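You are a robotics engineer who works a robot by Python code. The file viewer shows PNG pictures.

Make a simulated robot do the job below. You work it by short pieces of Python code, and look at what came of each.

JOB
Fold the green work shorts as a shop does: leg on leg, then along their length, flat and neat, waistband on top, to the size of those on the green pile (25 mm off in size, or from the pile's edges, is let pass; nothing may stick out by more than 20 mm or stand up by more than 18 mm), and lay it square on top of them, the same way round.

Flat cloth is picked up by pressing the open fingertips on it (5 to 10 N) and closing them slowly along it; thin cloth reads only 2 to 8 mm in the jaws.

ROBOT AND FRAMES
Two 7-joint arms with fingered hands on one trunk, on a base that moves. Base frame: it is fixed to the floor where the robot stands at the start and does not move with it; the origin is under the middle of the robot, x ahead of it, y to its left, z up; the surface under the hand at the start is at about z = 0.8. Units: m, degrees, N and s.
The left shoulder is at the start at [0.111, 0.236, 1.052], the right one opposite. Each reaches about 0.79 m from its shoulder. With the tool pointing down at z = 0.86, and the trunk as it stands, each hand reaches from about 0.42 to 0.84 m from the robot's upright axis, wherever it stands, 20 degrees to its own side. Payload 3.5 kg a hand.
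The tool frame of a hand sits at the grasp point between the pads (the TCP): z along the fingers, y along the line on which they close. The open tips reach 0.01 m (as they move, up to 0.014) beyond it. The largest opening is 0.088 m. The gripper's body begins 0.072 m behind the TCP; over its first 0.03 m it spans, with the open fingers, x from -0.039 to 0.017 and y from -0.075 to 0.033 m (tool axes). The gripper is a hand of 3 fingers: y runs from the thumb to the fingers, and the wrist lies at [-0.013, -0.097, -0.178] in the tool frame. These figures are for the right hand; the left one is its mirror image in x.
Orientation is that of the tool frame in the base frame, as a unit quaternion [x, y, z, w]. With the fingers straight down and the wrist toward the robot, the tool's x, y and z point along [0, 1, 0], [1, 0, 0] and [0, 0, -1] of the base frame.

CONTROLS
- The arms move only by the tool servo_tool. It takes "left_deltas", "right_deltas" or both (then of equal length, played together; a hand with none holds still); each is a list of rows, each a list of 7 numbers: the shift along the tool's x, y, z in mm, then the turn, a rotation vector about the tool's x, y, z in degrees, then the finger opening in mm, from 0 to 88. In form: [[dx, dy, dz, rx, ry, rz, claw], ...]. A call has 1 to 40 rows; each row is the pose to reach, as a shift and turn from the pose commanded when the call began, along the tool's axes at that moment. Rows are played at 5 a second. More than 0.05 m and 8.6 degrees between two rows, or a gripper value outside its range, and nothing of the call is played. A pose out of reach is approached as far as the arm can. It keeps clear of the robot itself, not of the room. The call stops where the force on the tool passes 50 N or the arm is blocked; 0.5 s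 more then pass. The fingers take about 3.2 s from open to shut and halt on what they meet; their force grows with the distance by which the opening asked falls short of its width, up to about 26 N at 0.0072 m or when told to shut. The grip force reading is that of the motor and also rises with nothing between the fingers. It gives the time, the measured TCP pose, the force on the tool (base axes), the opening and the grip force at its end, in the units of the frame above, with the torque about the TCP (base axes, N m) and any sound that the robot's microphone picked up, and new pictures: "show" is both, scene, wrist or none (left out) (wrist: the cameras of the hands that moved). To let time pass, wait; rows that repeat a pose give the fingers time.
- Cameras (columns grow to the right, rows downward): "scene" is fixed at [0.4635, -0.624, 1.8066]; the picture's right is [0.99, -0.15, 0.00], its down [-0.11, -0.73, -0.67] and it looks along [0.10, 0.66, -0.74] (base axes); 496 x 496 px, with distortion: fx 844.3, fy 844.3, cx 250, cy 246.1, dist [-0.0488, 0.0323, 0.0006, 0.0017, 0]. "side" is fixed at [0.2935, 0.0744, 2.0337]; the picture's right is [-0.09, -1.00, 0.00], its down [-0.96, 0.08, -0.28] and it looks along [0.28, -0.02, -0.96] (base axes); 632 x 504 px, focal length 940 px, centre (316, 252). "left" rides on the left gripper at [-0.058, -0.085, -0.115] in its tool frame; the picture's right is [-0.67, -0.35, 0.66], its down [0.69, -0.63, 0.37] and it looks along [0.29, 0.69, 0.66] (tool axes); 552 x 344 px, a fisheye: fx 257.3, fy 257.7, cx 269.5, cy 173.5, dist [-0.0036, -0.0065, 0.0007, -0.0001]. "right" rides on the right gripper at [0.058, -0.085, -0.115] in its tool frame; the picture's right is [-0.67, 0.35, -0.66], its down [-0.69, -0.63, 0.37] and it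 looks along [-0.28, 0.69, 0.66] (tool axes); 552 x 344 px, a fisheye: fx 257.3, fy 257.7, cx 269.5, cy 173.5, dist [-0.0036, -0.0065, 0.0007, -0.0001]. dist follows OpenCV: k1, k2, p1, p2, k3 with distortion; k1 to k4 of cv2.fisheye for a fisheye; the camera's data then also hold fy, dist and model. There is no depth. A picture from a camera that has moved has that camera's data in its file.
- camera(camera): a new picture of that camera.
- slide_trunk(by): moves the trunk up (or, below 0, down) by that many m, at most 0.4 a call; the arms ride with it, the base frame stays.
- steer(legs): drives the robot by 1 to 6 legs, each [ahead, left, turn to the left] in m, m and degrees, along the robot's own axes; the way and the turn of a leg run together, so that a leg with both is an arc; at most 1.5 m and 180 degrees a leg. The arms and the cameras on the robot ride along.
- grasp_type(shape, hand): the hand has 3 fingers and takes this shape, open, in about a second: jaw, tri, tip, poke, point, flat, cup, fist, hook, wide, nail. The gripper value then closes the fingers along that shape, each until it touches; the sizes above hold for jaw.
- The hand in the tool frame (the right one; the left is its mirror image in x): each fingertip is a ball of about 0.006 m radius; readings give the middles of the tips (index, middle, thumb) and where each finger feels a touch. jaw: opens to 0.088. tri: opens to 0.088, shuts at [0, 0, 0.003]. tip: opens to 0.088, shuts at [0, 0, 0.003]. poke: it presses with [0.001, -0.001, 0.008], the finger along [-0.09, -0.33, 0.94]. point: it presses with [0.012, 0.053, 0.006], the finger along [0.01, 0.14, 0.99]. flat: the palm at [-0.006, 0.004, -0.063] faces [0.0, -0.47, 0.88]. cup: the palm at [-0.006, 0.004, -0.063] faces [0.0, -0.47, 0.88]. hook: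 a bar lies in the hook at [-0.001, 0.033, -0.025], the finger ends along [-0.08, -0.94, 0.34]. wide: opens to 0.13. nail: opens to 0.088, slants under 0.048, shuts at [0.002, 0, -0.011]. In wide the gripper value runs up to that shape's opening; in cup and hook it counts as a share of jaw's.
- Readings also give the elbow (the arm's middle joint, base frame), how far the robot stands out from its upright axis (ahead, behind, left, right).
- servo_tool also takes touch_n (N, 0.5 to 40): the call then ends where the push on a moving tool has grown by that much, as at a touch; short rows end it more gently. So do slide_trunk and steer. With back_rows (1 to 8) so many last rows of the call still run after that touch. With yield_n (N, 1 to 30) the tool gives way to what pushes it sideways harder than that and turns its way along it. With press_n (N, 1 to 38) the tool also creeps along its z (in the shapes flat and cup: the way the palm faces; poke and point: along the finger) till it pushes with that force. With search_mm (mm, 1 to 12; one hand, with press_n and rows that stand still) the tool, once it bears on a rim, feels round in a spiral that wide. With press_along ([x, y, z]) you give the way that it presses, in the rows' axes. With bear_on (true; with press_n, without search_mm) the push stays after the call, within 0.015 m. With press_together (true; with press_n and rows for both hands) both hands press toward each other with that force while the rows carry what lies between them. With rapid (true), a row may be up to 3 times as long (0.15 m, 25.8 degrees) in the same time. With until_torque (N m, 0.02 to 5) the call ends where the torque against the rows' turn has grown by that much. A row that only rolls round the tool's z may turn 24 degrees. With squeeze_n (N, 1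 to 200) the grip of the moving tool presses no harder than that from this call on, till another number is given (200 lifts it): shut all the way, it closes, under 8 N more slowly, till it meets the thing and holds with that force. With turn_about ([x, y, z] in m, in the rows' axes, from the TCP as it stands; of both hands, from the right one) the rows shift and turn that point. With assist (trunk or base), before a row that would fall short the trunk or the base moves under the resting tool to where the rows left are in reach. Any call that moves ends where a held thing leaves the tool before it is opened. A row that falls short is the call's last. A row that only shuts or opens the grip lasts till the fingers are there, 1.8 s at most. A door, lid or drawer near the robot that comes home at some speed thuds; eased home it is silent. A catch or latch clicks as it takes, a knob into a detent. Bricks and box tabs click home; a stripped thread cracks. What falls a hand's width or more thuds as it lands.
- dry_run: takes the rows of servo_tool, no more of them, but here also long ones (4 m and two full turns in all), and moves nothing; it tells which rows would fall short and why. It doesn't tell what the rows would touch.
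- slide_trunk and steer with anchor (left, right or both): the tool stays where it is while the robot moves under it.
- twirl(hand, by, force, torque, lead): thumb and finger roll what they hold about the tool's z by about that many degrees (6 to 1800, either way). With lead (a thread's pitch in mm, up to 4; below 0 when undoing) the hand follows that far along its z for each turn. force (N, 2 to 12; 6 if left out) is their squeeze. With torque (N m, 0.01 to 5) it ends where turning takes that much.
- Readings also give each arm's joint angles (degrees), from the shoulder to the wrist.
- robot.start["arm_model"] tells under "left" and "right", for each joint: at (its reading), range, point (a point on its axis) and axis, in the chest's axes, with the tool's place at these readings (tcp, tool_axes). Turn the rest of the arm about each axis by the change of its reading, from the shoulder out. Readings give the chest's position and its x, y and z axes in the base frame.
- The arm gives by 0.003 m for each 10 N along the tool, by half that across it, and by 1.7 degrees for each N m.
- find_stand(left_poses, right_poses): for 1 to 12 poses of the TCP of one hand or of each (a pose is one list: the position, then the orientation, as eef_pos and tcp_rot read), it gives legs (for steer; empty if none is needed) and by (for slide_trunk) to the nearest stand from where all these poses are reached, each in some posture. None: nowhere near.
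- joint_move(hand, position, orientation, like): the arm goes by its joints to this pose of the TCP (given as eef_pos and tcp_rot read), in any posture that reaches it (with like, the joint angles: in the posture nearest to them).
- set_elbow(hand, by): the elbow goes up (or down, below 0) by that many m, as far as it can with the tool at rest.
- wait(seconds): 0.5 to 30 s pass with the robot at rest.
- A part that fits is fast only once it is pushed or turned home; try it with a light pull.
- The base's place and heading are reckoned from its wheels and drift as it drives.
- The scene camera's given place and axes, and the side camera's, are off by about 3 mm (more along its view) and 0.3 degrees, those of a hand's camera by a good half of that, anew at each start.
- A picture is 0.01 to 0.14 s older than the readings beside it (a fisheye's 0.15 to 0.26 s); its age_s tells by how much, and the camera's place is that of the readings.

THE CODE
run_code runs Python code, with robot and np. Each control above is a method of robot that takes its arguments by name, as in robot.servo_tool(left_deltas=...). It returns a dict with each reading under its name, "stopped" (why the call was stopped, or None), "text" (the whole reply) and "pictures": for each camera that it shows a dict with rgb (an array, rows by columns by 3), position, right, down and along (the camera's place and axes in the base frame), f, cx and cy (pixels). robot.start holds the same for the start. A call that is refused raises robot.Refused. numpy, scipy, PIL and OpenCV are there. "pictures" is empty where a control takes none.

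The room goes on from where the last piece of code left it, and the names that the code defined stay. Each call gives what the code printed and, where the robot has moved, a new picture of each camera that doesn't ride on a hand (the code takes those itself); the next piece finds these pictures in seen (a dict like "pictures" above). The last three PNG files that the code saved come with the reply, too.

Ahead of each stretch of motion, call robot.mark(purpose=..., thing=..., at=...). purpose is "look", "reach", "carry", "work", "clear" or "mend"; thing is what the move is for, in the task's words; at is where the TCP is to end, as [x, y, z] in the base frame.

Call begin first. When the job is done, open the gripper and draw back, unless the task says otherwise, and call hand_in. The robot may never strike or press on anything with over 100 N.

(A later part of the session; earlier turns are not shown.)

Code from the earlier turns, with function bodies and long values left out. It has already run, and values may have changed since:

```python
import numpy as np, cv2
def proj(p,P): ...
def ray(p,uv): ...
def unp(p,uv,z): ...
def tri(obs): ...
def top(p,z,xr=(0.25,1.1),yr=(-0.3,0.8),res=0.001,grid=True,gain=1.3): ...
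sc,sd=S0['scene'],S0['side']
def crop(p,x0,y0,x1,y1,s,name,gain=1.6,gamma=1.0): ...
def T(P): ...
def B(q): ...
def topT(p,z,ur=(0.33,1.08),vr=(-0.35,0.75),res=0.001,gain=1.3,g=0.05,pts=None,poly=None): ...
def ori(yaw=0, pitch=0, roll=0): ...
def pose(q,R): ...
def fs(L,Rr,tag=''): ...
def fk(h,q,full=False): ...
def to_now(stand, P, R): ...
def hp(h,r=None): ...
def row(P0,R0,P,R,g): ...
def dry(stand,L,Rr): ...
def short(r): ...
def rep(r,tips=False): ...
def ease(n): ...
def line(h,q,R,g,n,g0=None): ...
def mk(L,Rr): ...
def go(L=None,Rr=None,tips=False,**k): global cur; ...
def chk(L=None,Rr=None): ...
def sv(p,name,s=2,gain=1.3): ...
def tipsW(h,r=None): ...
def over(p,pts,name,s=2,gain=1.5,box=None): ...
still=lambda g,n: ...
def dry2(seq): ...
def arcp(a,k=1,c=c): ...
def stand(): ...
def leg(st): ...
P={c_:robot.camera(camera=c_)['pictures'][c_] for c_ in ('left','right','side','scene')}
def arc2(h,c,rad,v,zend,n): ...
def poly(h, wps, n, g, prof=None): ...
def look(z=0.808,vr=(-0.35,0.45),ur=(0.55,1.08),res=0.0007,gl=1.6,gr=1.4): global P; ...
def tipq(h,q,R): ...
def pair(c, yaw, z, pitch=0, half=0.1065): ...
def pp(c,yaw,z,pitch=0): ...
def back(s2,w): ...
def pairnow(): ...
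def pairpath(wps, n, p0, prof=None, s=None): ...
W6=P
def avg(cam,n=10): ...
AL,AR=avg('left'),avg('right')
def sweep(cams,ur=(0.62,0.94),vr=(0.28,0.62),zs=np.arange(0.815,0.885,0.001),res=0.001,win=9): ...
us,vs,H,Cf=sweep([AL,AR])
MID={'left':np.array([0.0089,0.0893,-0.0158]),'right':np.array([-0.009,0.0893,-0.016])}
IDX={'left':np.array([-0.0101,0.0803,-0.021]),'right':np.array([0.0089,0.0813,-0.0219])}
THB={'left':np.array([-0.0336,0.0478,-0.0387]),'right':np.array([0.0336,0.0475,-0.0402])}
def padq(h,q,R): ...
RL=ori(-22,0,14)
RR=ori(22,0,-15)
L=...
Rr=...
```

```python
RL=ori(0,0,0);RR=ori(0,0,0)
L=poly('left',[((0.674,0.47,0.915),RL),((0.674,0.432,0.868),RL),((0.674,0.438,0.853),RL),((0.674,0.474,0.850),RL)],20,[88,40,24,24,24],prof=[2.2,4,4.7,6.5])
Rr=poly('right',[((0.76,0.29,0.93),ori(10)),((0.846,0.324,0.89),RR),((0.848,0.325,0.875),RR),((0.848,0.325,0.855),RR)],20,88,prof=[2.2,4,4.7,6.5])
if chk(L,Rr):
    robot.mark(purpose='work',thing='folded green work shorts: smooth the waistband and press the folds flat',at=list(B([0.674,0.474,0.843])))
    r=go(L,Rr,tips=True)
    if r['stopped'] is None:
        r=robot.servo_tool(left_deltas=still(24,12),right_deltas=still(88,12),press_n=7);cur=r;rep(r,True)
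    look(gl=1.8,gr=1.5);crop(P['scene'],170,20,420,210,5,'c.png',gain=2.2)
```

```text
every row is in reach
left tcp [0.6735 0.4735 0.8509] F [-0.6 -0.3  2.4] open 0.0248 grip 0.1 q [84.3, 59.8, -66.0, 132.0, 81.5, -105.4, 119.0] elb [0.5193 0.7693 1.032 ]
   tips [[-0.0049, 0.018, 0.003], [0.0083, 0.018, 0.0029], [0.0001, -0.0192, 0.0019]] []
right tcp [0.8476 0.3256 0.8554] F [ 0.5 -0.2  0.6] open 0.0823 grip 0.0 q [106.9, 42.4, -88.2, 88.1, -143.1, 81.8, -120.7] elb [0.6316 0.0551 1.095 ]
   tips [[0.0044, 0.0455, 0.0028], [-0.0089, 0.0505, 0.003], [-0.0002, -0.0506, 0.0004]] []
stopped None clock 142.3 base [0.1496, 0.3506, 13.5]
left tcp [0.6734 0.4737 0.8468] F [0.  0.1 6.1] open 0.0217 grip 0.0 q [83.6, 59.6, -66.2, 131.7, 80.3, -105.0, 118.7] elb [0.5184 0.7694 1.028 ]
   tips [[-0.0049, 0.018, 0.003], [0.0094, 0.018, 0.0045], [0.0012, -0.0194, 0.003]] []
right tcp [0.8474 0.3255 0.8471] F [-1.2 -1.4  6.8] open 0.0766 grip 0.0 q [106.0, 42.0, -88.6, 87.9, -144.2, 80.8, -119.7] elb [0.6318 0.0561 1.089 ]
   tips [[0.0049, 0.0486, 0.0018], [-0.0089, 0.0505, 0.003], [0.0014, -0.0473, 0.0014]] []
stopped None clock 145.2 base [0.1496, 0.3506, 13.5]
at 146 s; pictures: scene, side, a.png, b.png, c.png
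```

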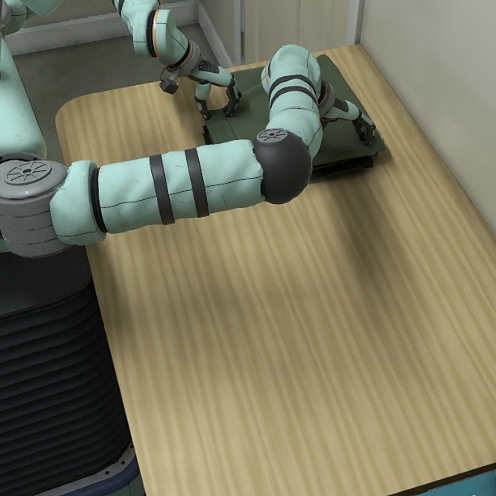

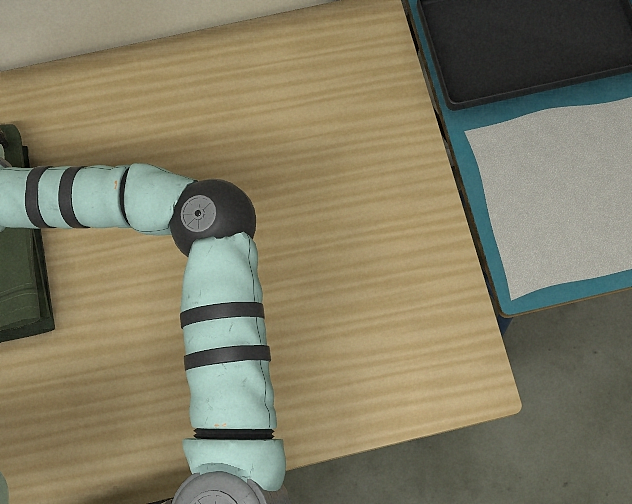

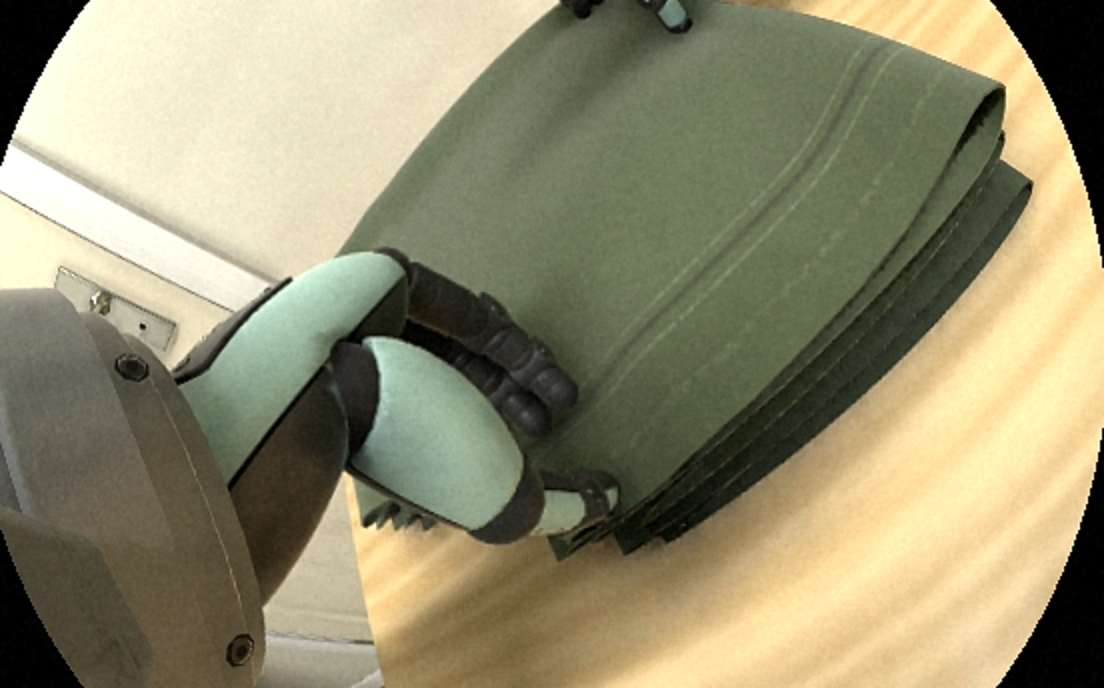

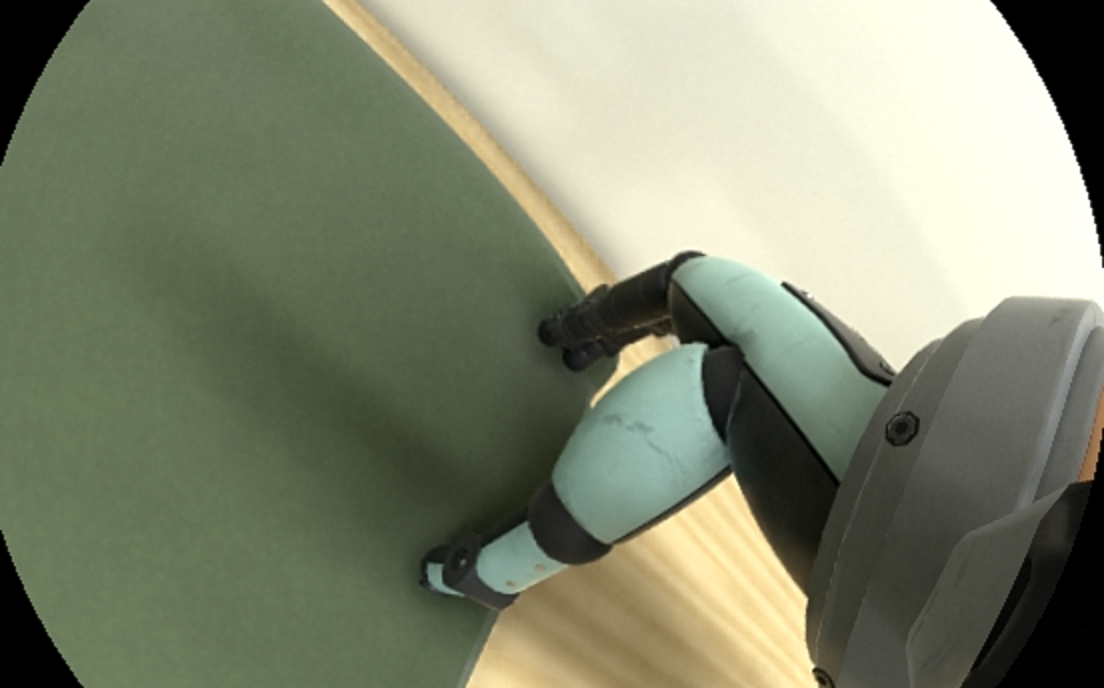

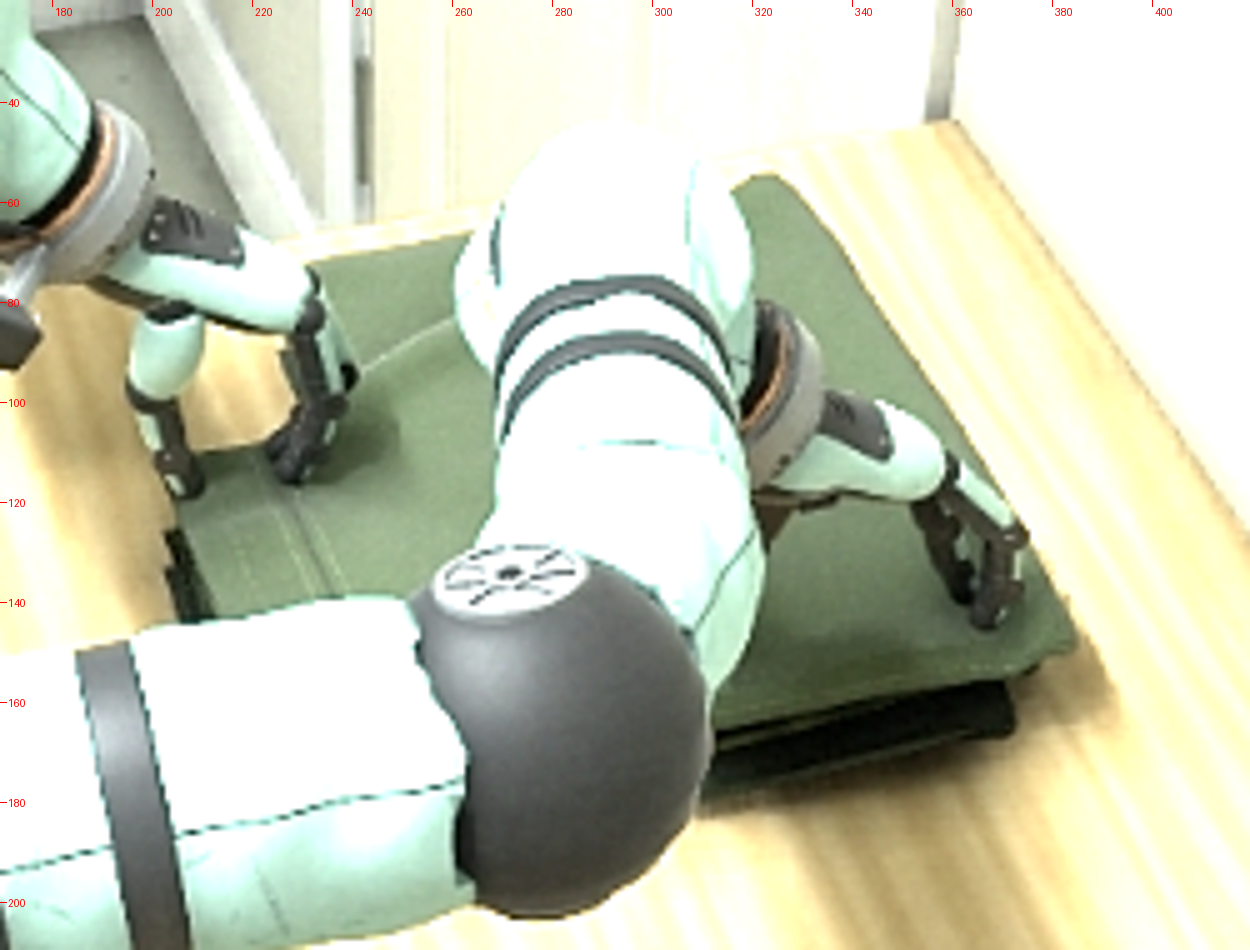

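```python
r=robot.wait(seconds=2.5);cur=r
L=poly('left',[((0.674,0.476,0.885),RL),((0.71,0.52,0.93),ori(0,0))],9,[24,40,88])
Rr=poly('right',[((0.846,0.324,0.885),RR),((0.73,0.30,0.93),ori(10))],9,88)
if chk(L,Rr):
    r=go(L,Rr);look(gl=1.8,gr=1.5);crop(P['scene'],170,20,420,210,5,'c.png',gain=2.2)
```

```text
every row is in reach
left tcp [0.711  0.5193 0.9281] F [-0.7  1.   1.5] open 0.0801 grip 0.2 q [89.9, 68.6, -58.0, 125.0, 94.1, -101.5, 103.9] elb [0.4955 0.7922 1.077 ]
right tcp [0.731  0.3004 0.9276] F [ 1.  -0.3  0. ] open 0.0812 grip 0.0 q [115.4, 58.5, -85.6, 119.6, -139.3, 89.0, -118.2] elb [ 0.5991 -0.0118  1.154 ]
stopped None clock 152.8 base [0.1496, 0.3506, 13.5]
at 153 s; pictures: scene, side, a.png, b.png, c.png
```

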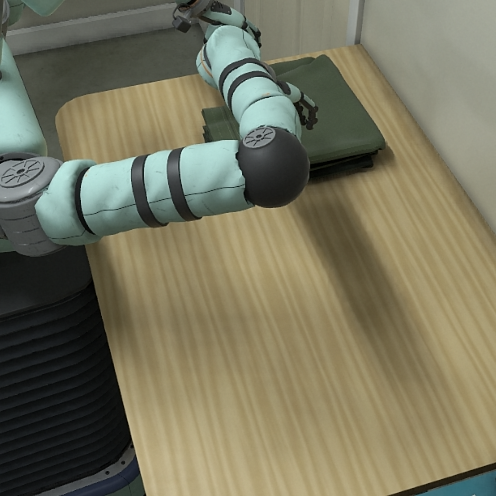

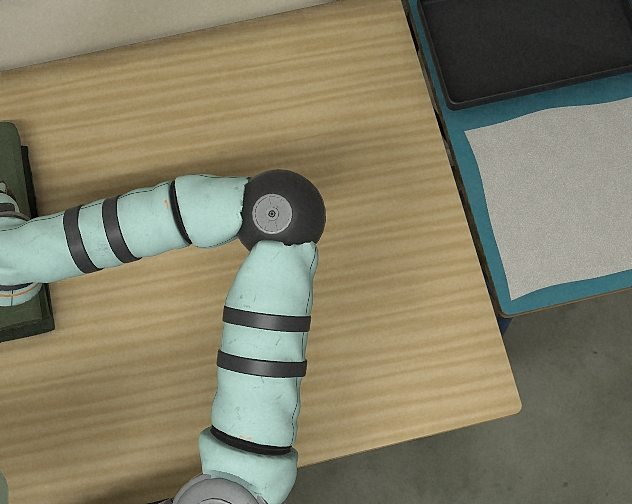

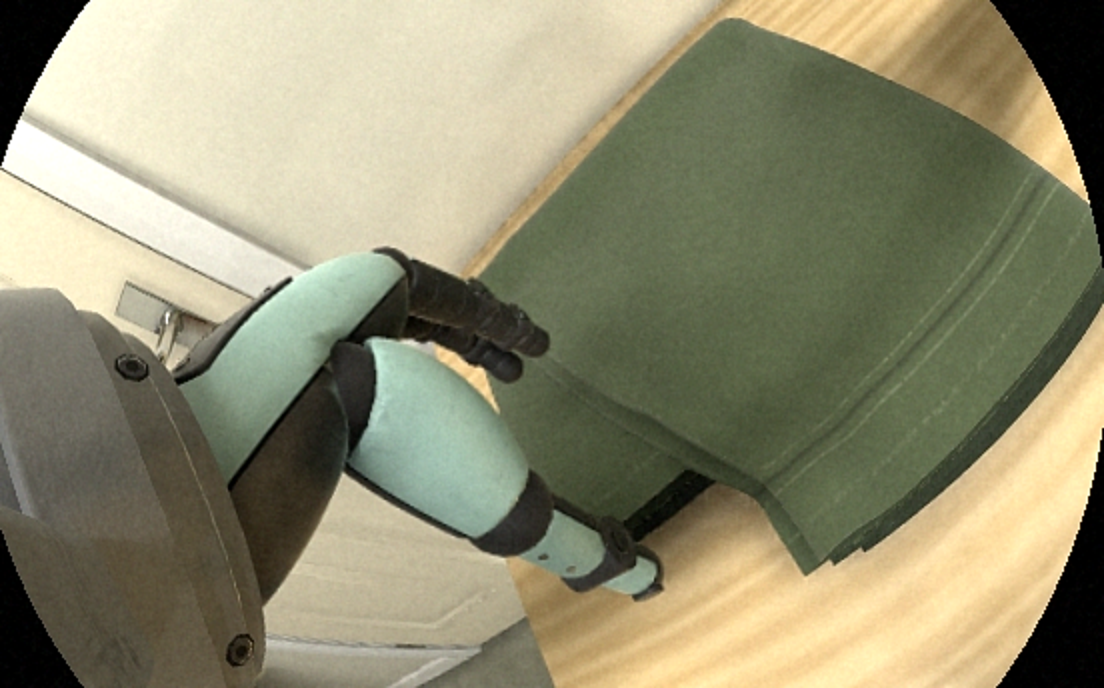

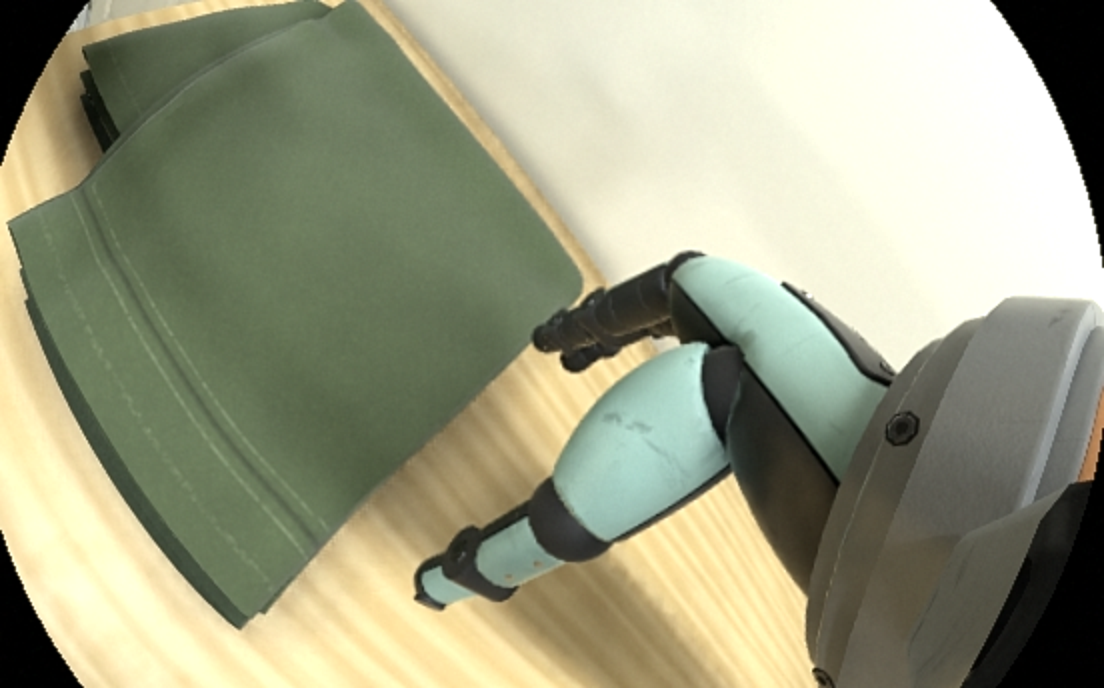

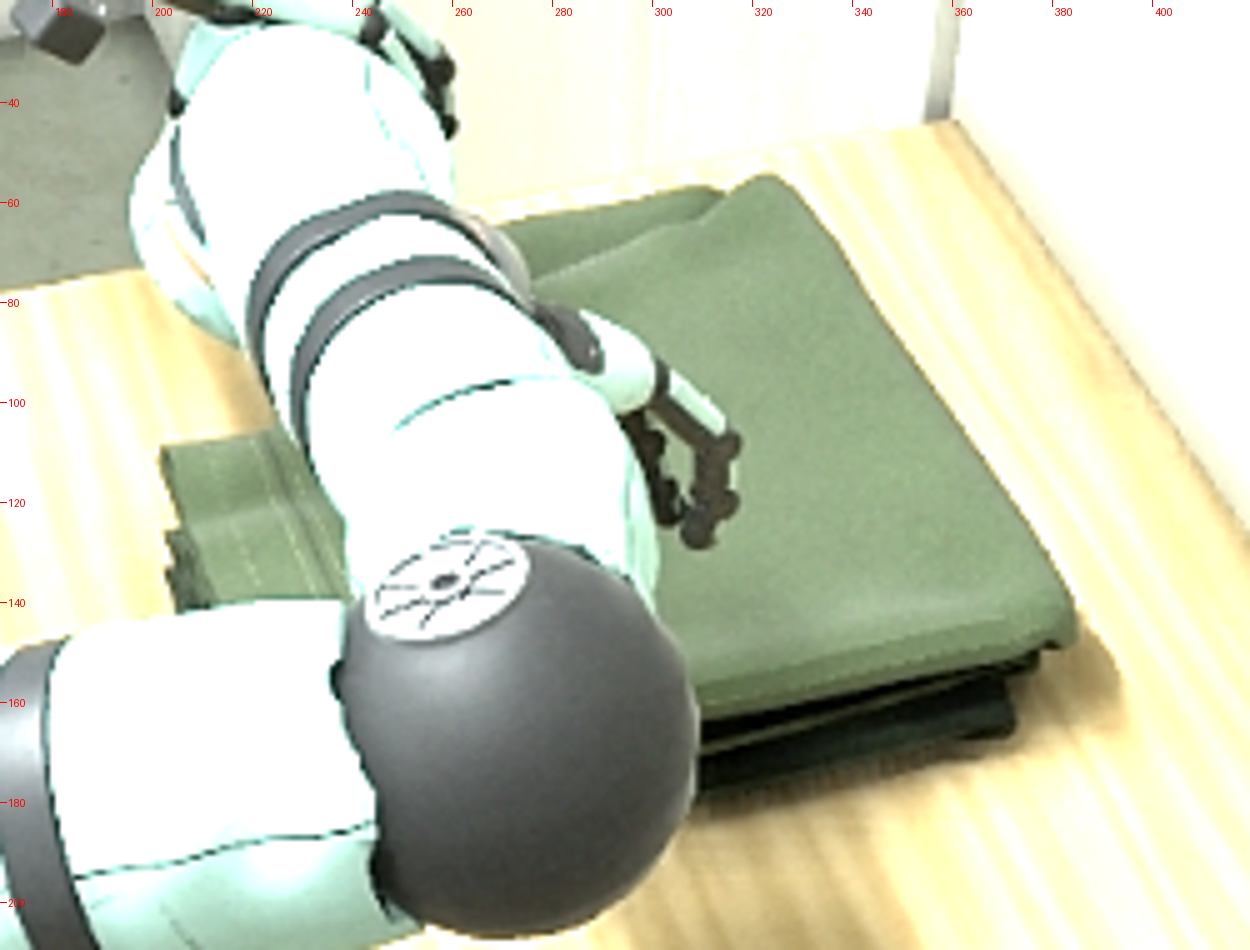

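```python
RL=ori(14,0,0);RR=ori(0,0,0)
L=poly('left',[((0.80,0.532,0.915),ori(10)),((0.847,0.534,0.885),RL),((0.848,0.536,0.852),RL)],12,88)
Rr=poly('right',[((0.72,0.315,0.905),ori(3)),((0.713,0.324,0.88),RR),((0.713,0.323,0.852),RR)],12,88)
if chk(L,Rr):
    robot.mark(purpose='work',thing='folded green work shorts: press the side seam and centre fold flat',at=list(B([0.848,0.536,0.847])))
    r=go(L,Rr)
    if r['stopped'] is None:
        r=robot.servo_tool(left_deltas=still(88,18),right_deltas=still(88,18),press_n=7);cur=r;rep(r,True)
        L=poly('left',[((0.847,0.536,0.885),RL),((0.78,0.55,0.94),ori(5,-3)),((0.70,0.56,0.96),ori(0,-8))],12,88)
        Rr=poly('right',[((0.712,0.322,0.885),RR),((0.69,0.295,0.925),ori(10,-3)),((0.66,0.26,0.945),ori(20,-5))],12,88)
        if chk(L,Rr): r=go(L,Rr)
    look(gl=1.8,gr=1.5);crop(P['scene'],170,20,420,210,5,'c.png',gain=2.2)
```

```text
every row is in reach
left tcp [0.8478 0.5358 0.8519] F [-0.4  0.4  2.5] open 0.0808 grip 0.0 q [86.5, 50.7, -62.5, 90.1, 77.4, -93.1, 96.3] elb [0.5468 0.7307 1.023 ]
right tcp [0.7123 0.323  0.8522] F [-0.5  0.6  0.4] open 0.0812 grip 0.1 q [110.6, 47.6, -91.5, 119.5, -152.5, 96.6, -102.0] elb [0.6233 0.0341 1.119 ]
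stopped None clock 158.2 base [0.1496, 0.3506, 13.5]
left tcp [0.8474 0.5362 0.8473] F [1.1 0.7 7.8] open 0.0763 grip 0.1 q [85.8, 50.5, -62.6, 90.0, 76.2, -92.4, 96.3] elb [0.5468 0.7307 1.019 ]
   tips [[-0.0053, 0.0406, 0.004], [0.0089, 0.0485, 0.0048], [-0.0002, -0.0468, 0.0012]] []
right tcp [0.7122 0.3239 0.846 ] F [-1.7  1.7  6.4] open 0.077 grip 0.2 q [110.1, 46.7, -92.3, 119.0, -153.7, 96.7, -101.3] elb [0.6249 0.0379 1.115 ]
   tips [[0.004, 0.0488, 0.0024], [-0.0089, 0.0505, 0.003], [0.0, -0.0456, 0.0014]] []
stopped None clock 162.4 base [0.1496, 0.3506, 13.5]
every row is in reach
left tcp [0.7006 0.5594 0.9577] F [ 0.2 -0.4  2.8] open 0.0864 grip 0.0 q [92.3, 75.0, -55.2, 119.9, 109.7, -103.1, 94.4] elb [0.4718 0.8089 1.099 ]
right tcp [0.6607 0.2589 0.9419] F [ 0.2 -0.5  0.2] open 0.0864 grip 0.1 q [115.6, 70.7, -81.1, 133.6, -128.7, 86.9, -126.9] elb [ 0.5637 -0.065   1.164 ]
stopped None clock 165.5 base [0.1496, 0.3506, 13.5]
at 166 s; pictures: scene, side, a.png, b.png, c.png
```

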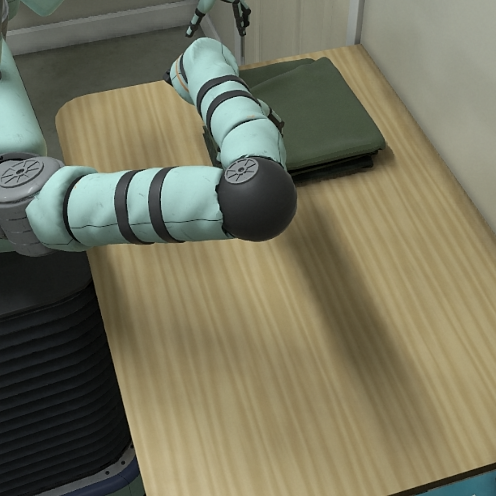

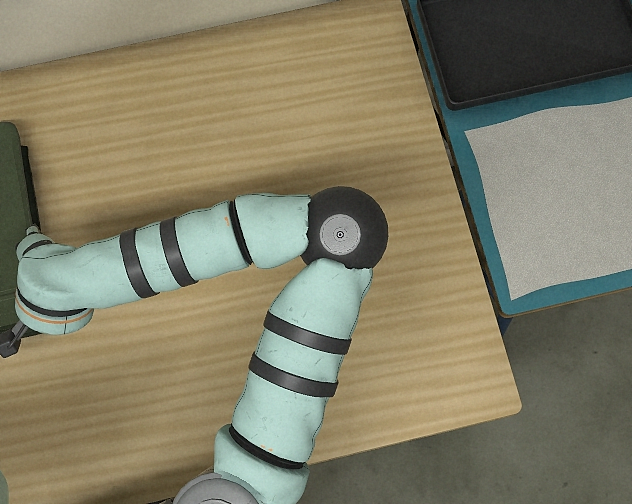

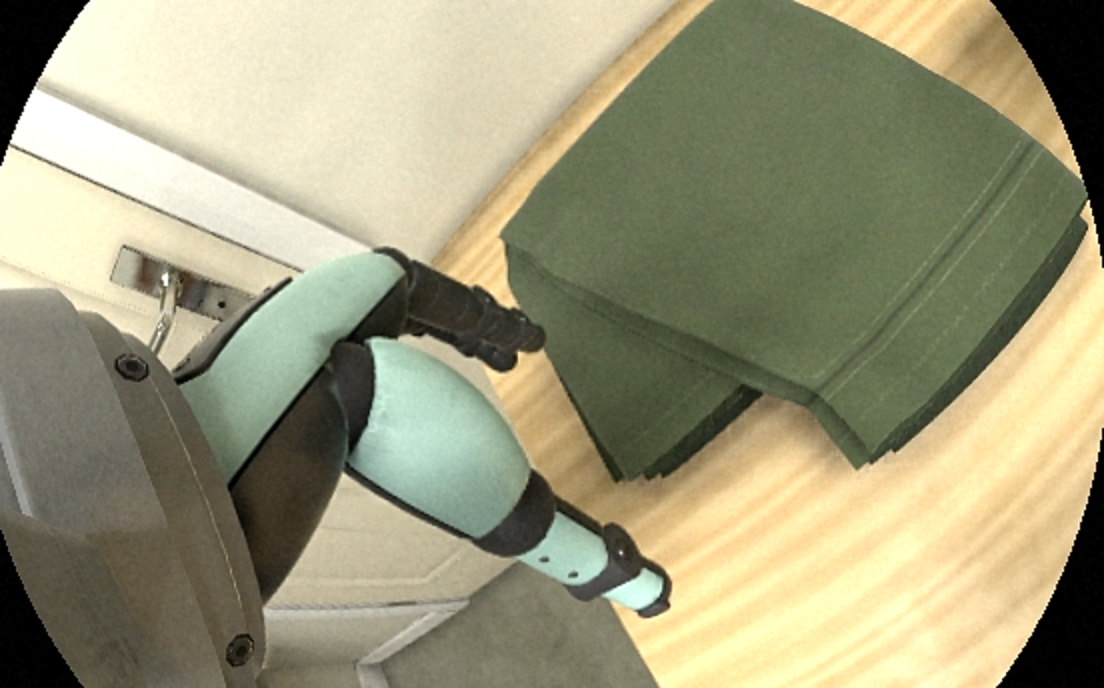

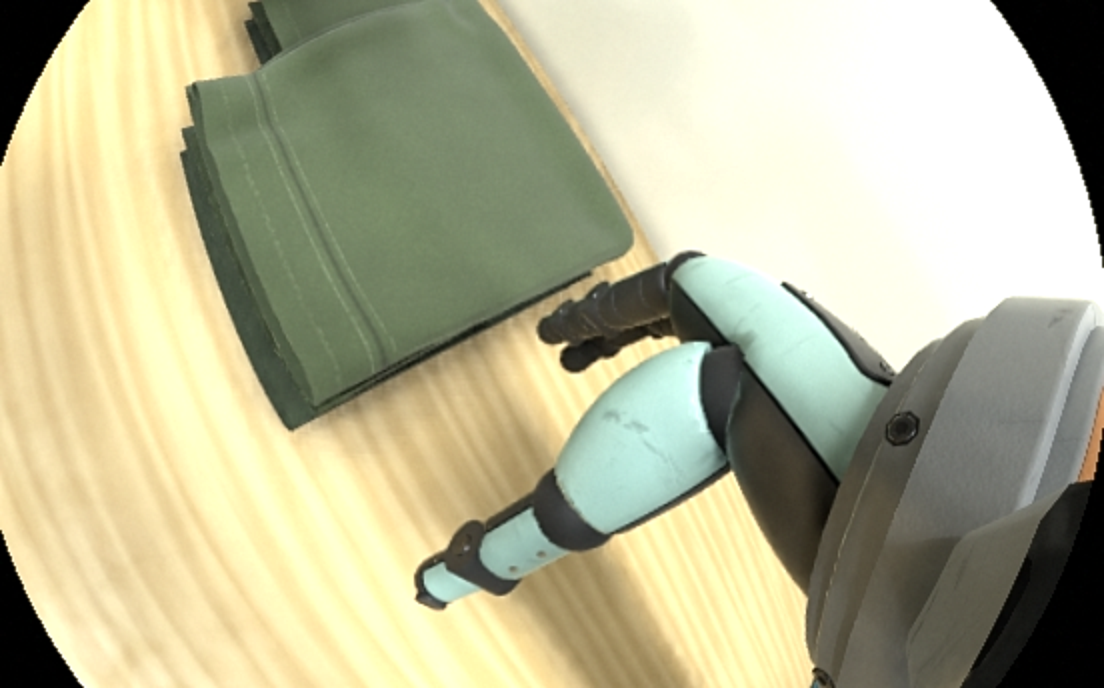

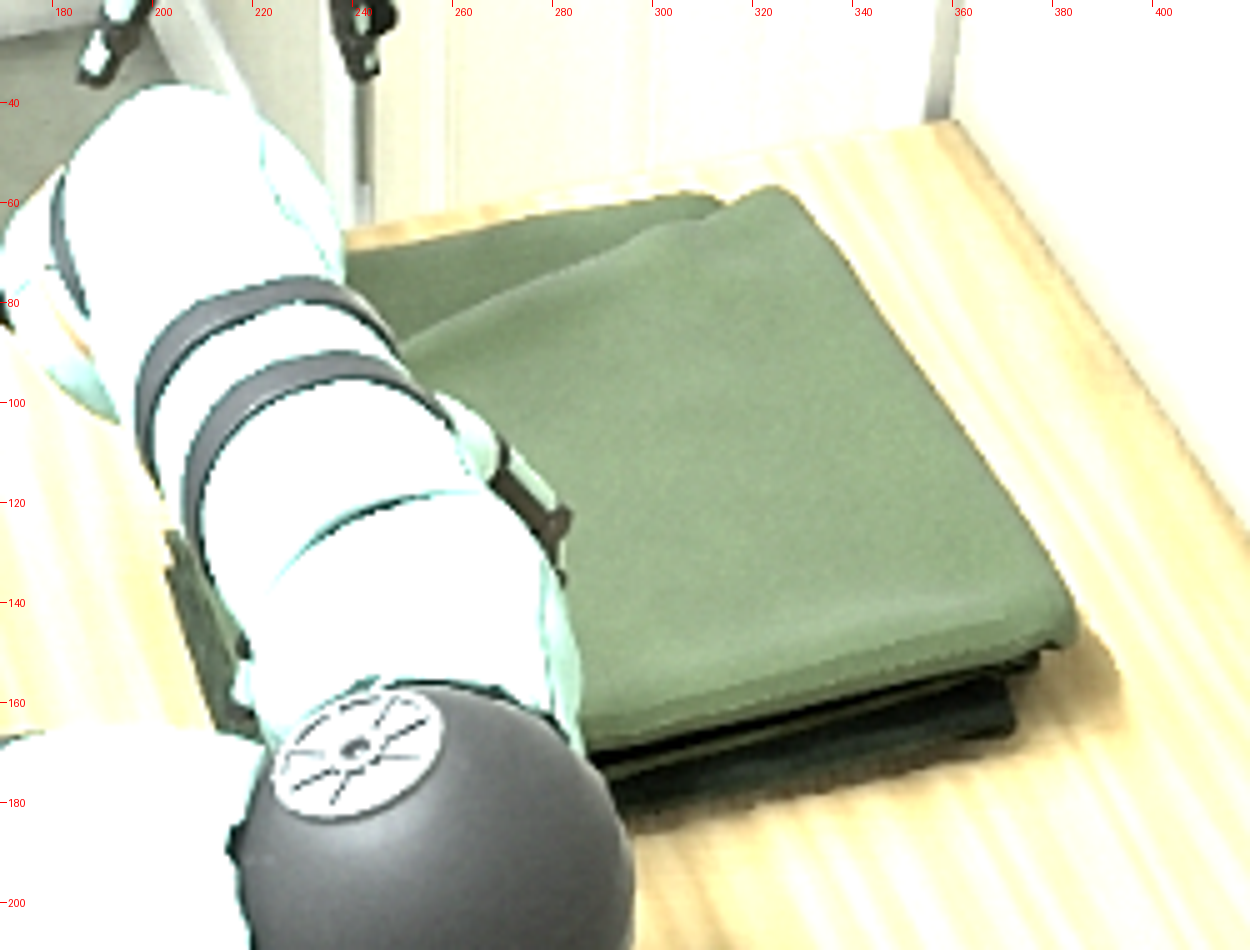

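```python
AL,AR,AS,AD=avg('left',24),avg('right',24),avg('scene',6),avg('side',6)
us,vs,H,Cf=sweep([AL,AR],zs=np.arange(0.825,0.88,0.001),win=10)
print('      '+' '.join('%5.2f'%v for v in vs[10::20]))
for i in range(10,len(us),20): print('%.2f '%us[i],' '.join(('%5.0f'%(H[i,j]*1000) if Cf[i,j]>0.2 else '    .') for j in range(10,len(vs),20)))
# silhouettes of the cross fold, as tangent planes, from three cameras
def edge_u(p,v,z=0.85):
    uu=np.arange(0.88,0.97,0.0005);uv=proj(p,B(np.stack([uu,np.full_like(uu,v),np.full_like(uu,z)],-1))).astype(np.float32)
    if uv.min()<0 or uv[:,0].max()>=p['f32'].shape[1]: 
        ok=(uv.min(1)>=0)
        if ok.sum()<120: return None
    c=cv2.remap(p['f32'],uv[None,:,0],uv[None,:,1],cv2.INTER_LINEAR)[0][:,0]
    th=(np.median(c[:20])+c.max())/2;return round(float(uu[np.argmax(c>th)]),4)
for v in (0.33,0.38,0.44,0.50,0.55): print(v,[edge_u(p,v) for p in (AL,AR,AS)])
print('side',edge_u(AD,0.32),[T(p['position']) for p in (AL,AR,AS,AD)])
print('pile fold edge',[edge_u(dict(p,f32=p['rgb'].astype(np.float32)),0.44,0.835) for p in (W6['left'],W6['right'],sc)],edge_u(dict(sd,f32=sd['rgb'].astype(np.float32)),0.325,0.835))
pile=[(0.644,0.304),(0.911,0.308),(0.909,0.574),(0.88,0.592),(0.722,0.602),(0.72,0.52),(0.69,0.495),(0.646,0.49),(0.644,0.304)]
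topT(AL,0.847,ur=(0.58,0.98),vr=(0.24,0.66),res=0.0005,gain=2.2,poly=[pile]).save('a.png');topT(AS,0.847,ur=(0.58,0.98),vr=(0.24,0.66),res=0.0005,gain=2.0,poly=[pile]).save('b.png')
topT(AD,0.847,ur=(0.58,0.98),vr=(0.24,0.45),res=0.0005,gain=2.0,poly=[pile]).save('c.png')
```

```text
left frame noise 2.074095588415848
right frame noise 2.286335688864863
scene frame noise 1.149837584459294
side frame noise 3.309242702183206
       0.61  0.59  0.57  0.55  0.53  0.51  0.49  0.47  0.45  0.43  0.41  0.39  0.37  0.35  0.33  0.31  0.29
0.93      .     .     .   843   844   845   845   846   846   847   848   848   848   848     .     .     .
0.91      .     .   841     .   846   848   849   849   848   851   852   852   852     .     .     .     .
0.89      .     .   842   843   846   846   848   848   847   847   850   847   847   838     .     .     .
0.87      .     .   844   844   846   844   844   845   845   845   845   846   847   846     .     .   840
0.85      .     .   845   846     .   844   844   845   845   845   845   846   847   847     .     .   839
0.83      .     .     .     .     .   844   844   845   845   845   846   846   846   847     .     .   839
0.81      .     .     .   857     .   845   845   845   845   845   846   846   846   847     .     .   837
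0.79      .     .     .     .   848   846   845   845   846   846   846   846   846   847   848   837   837
0.77      .     .     .   843   851   852   845   845   846   846   846   847   847   847   847     .   836
0.75      .     .     .     .   853   849   845   845   845   846   846   846   846   847   847     .   836
0.73      .     .     .   835   835   849   846   842   842   843   843   843   844   845   847     .   837
0.71      .     .     .   840     .   849   847   841   841   842   841   842   842   845   847     .   836
0.69      .     .     .   825   825     .   849   849   845   844   843   843   843   845   848   850   836
0.67      .     .   825   825     .     .   835   851   848   845   844   844   844   846   848     .     .
0.65      .     .   825   825   825   825     .   858   846   849   845   848   847   846   847     .     .
0.63      .   825   825   825   825   825   825   825   825   825   825     .     .     .     .     .     .
0.33 [None, 0.932, 0.922]
0.38 [0.931, 0.9305, 0.9215]
0.44 [0.929, 0.928, 0.92]
0.5 [0.927, 0.925, 0.918]
0.55 [0.922, 0.9185, 0.9155]
side 0.926 [array([0.6332, 0.5024, 1.0842]), array([0.5718, 0.2885, 1.0643]), array([ 0.3638, -0.6869,  1.8066]), array([0.3014, 0.0291, 2.0337])]
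pile fold edge [0.915, 0.914, 0.9085] 0.912
at 166 s; pictures: a.png, b.png, c.png
```

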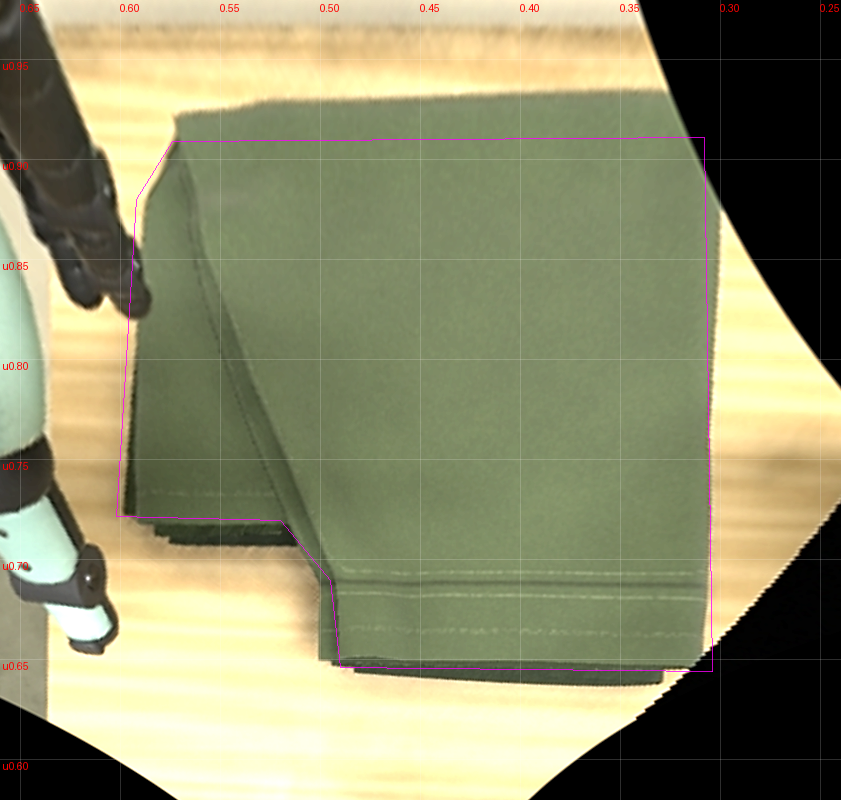

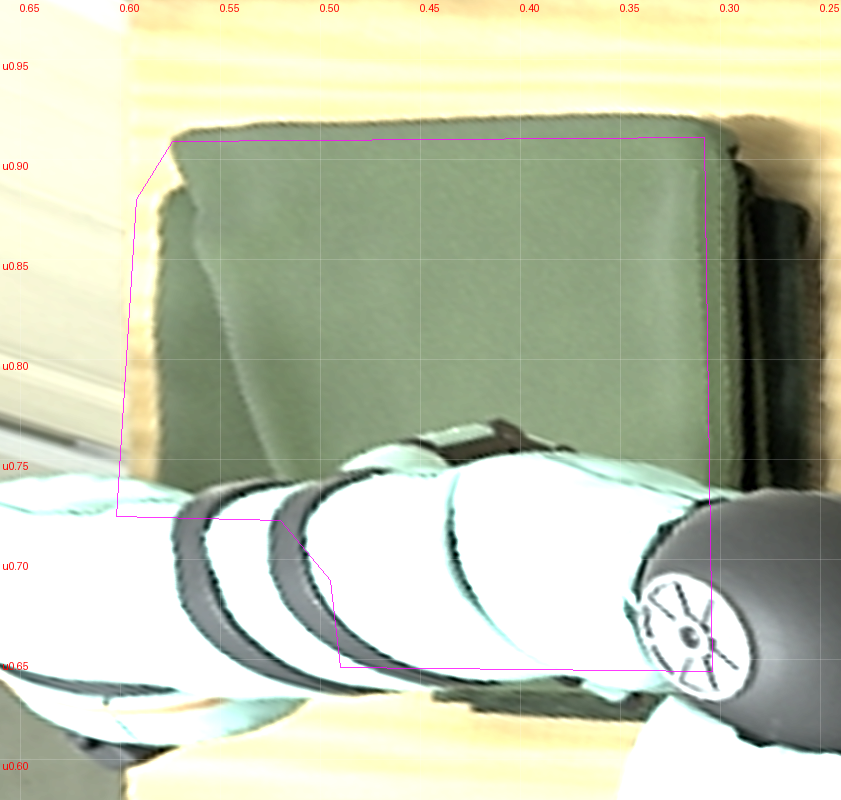

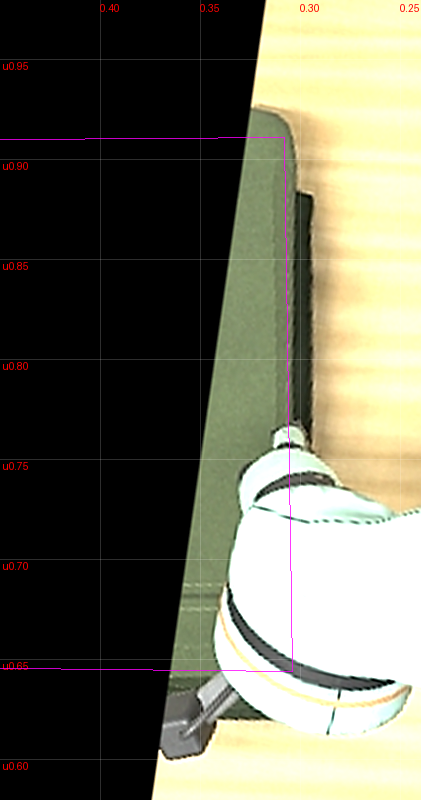

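```python
RN=ori(0,-2,0)
L=poly('left',[((0.82,0.54,0.925),ori(0,-4)),((0.888,0.532,0.885),RN),((0.889,0.532,0.856),RN),((0.885,0.532,0.849),RN),((0.867,0.532,0.849),RN)],24,88,prof=[1.5,3,4,4.6,6.5])
Rr=poly('right',[((0.80,0.32,0.925),ori(8,-4)),((0.895,0.348,0.885),RN),((0.896,0.348,0.856),RN),((0.892,0.348,0.849),RN),((0.874,0.348,0.849),RN)],24,88,prof=[1.5,3,4,4.6,6.5])
if chk(L,Rr):
    robot.mark(purpose='work',thing='folded green work shorts: square them on the pile',at=list(B([0.867,0.532,0.849])))
    r=go(L,Rr,tips=True);print(T(tipsW('left')),T(tipsW('right')))
    look(gl=1.8,gr=1.5);topT(P['side'],0.847,ur=(0.58,0.98),vr=(0.24,0.45),res=0.0005,gain=2.0,poly=[pile]).save('c.png')
```

```text
every row is in reach
left tcp [0.8667 0.5323 0.8484] F [1.4 0.6 2. ] open 0.0851 grip 0.0 q [84.4, 48.4, -57.5, 82.3, 79.4, -84.3, 71.8] elb [0.5489 0.7243 1.011 ]
   tips [[-0.0048, 0.0497, 0.0028], [0.0089, 0.0501, 0.0031], [-0.0001, -0.0506, 0.0012]] []
right tcp [0.8741 0.3492 0.8506] F [ 2.1 -0.2  2.7] open 0.0836 grip 0.1 q [107.1, 35.6, -88.2, 75.1, -137.6, 78.3, -126.0] elb [0.6349 0.09   1.087 ]
   tips [[0.0048, 0.0498, 0.0025], [-0.0087, 0.0516, 0.0028], [0.0006, -0.0497, 0.0012]] []
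stopped None clock 170.8 base [0.1496, 0.3506, 13.5]
[[0.9162 0.5273 0.8436]
 [0.9167 0.541  0.8433]
 [0.8161 0.5325 0.8493]] [[0.9237 0.3544 0.8466]
 [0.9256 0.3409 0.8463]
 [0.8244 0.3494 0.8509]]
at 171 s; pictures: scene, side, a.png, b.png, c.png
```

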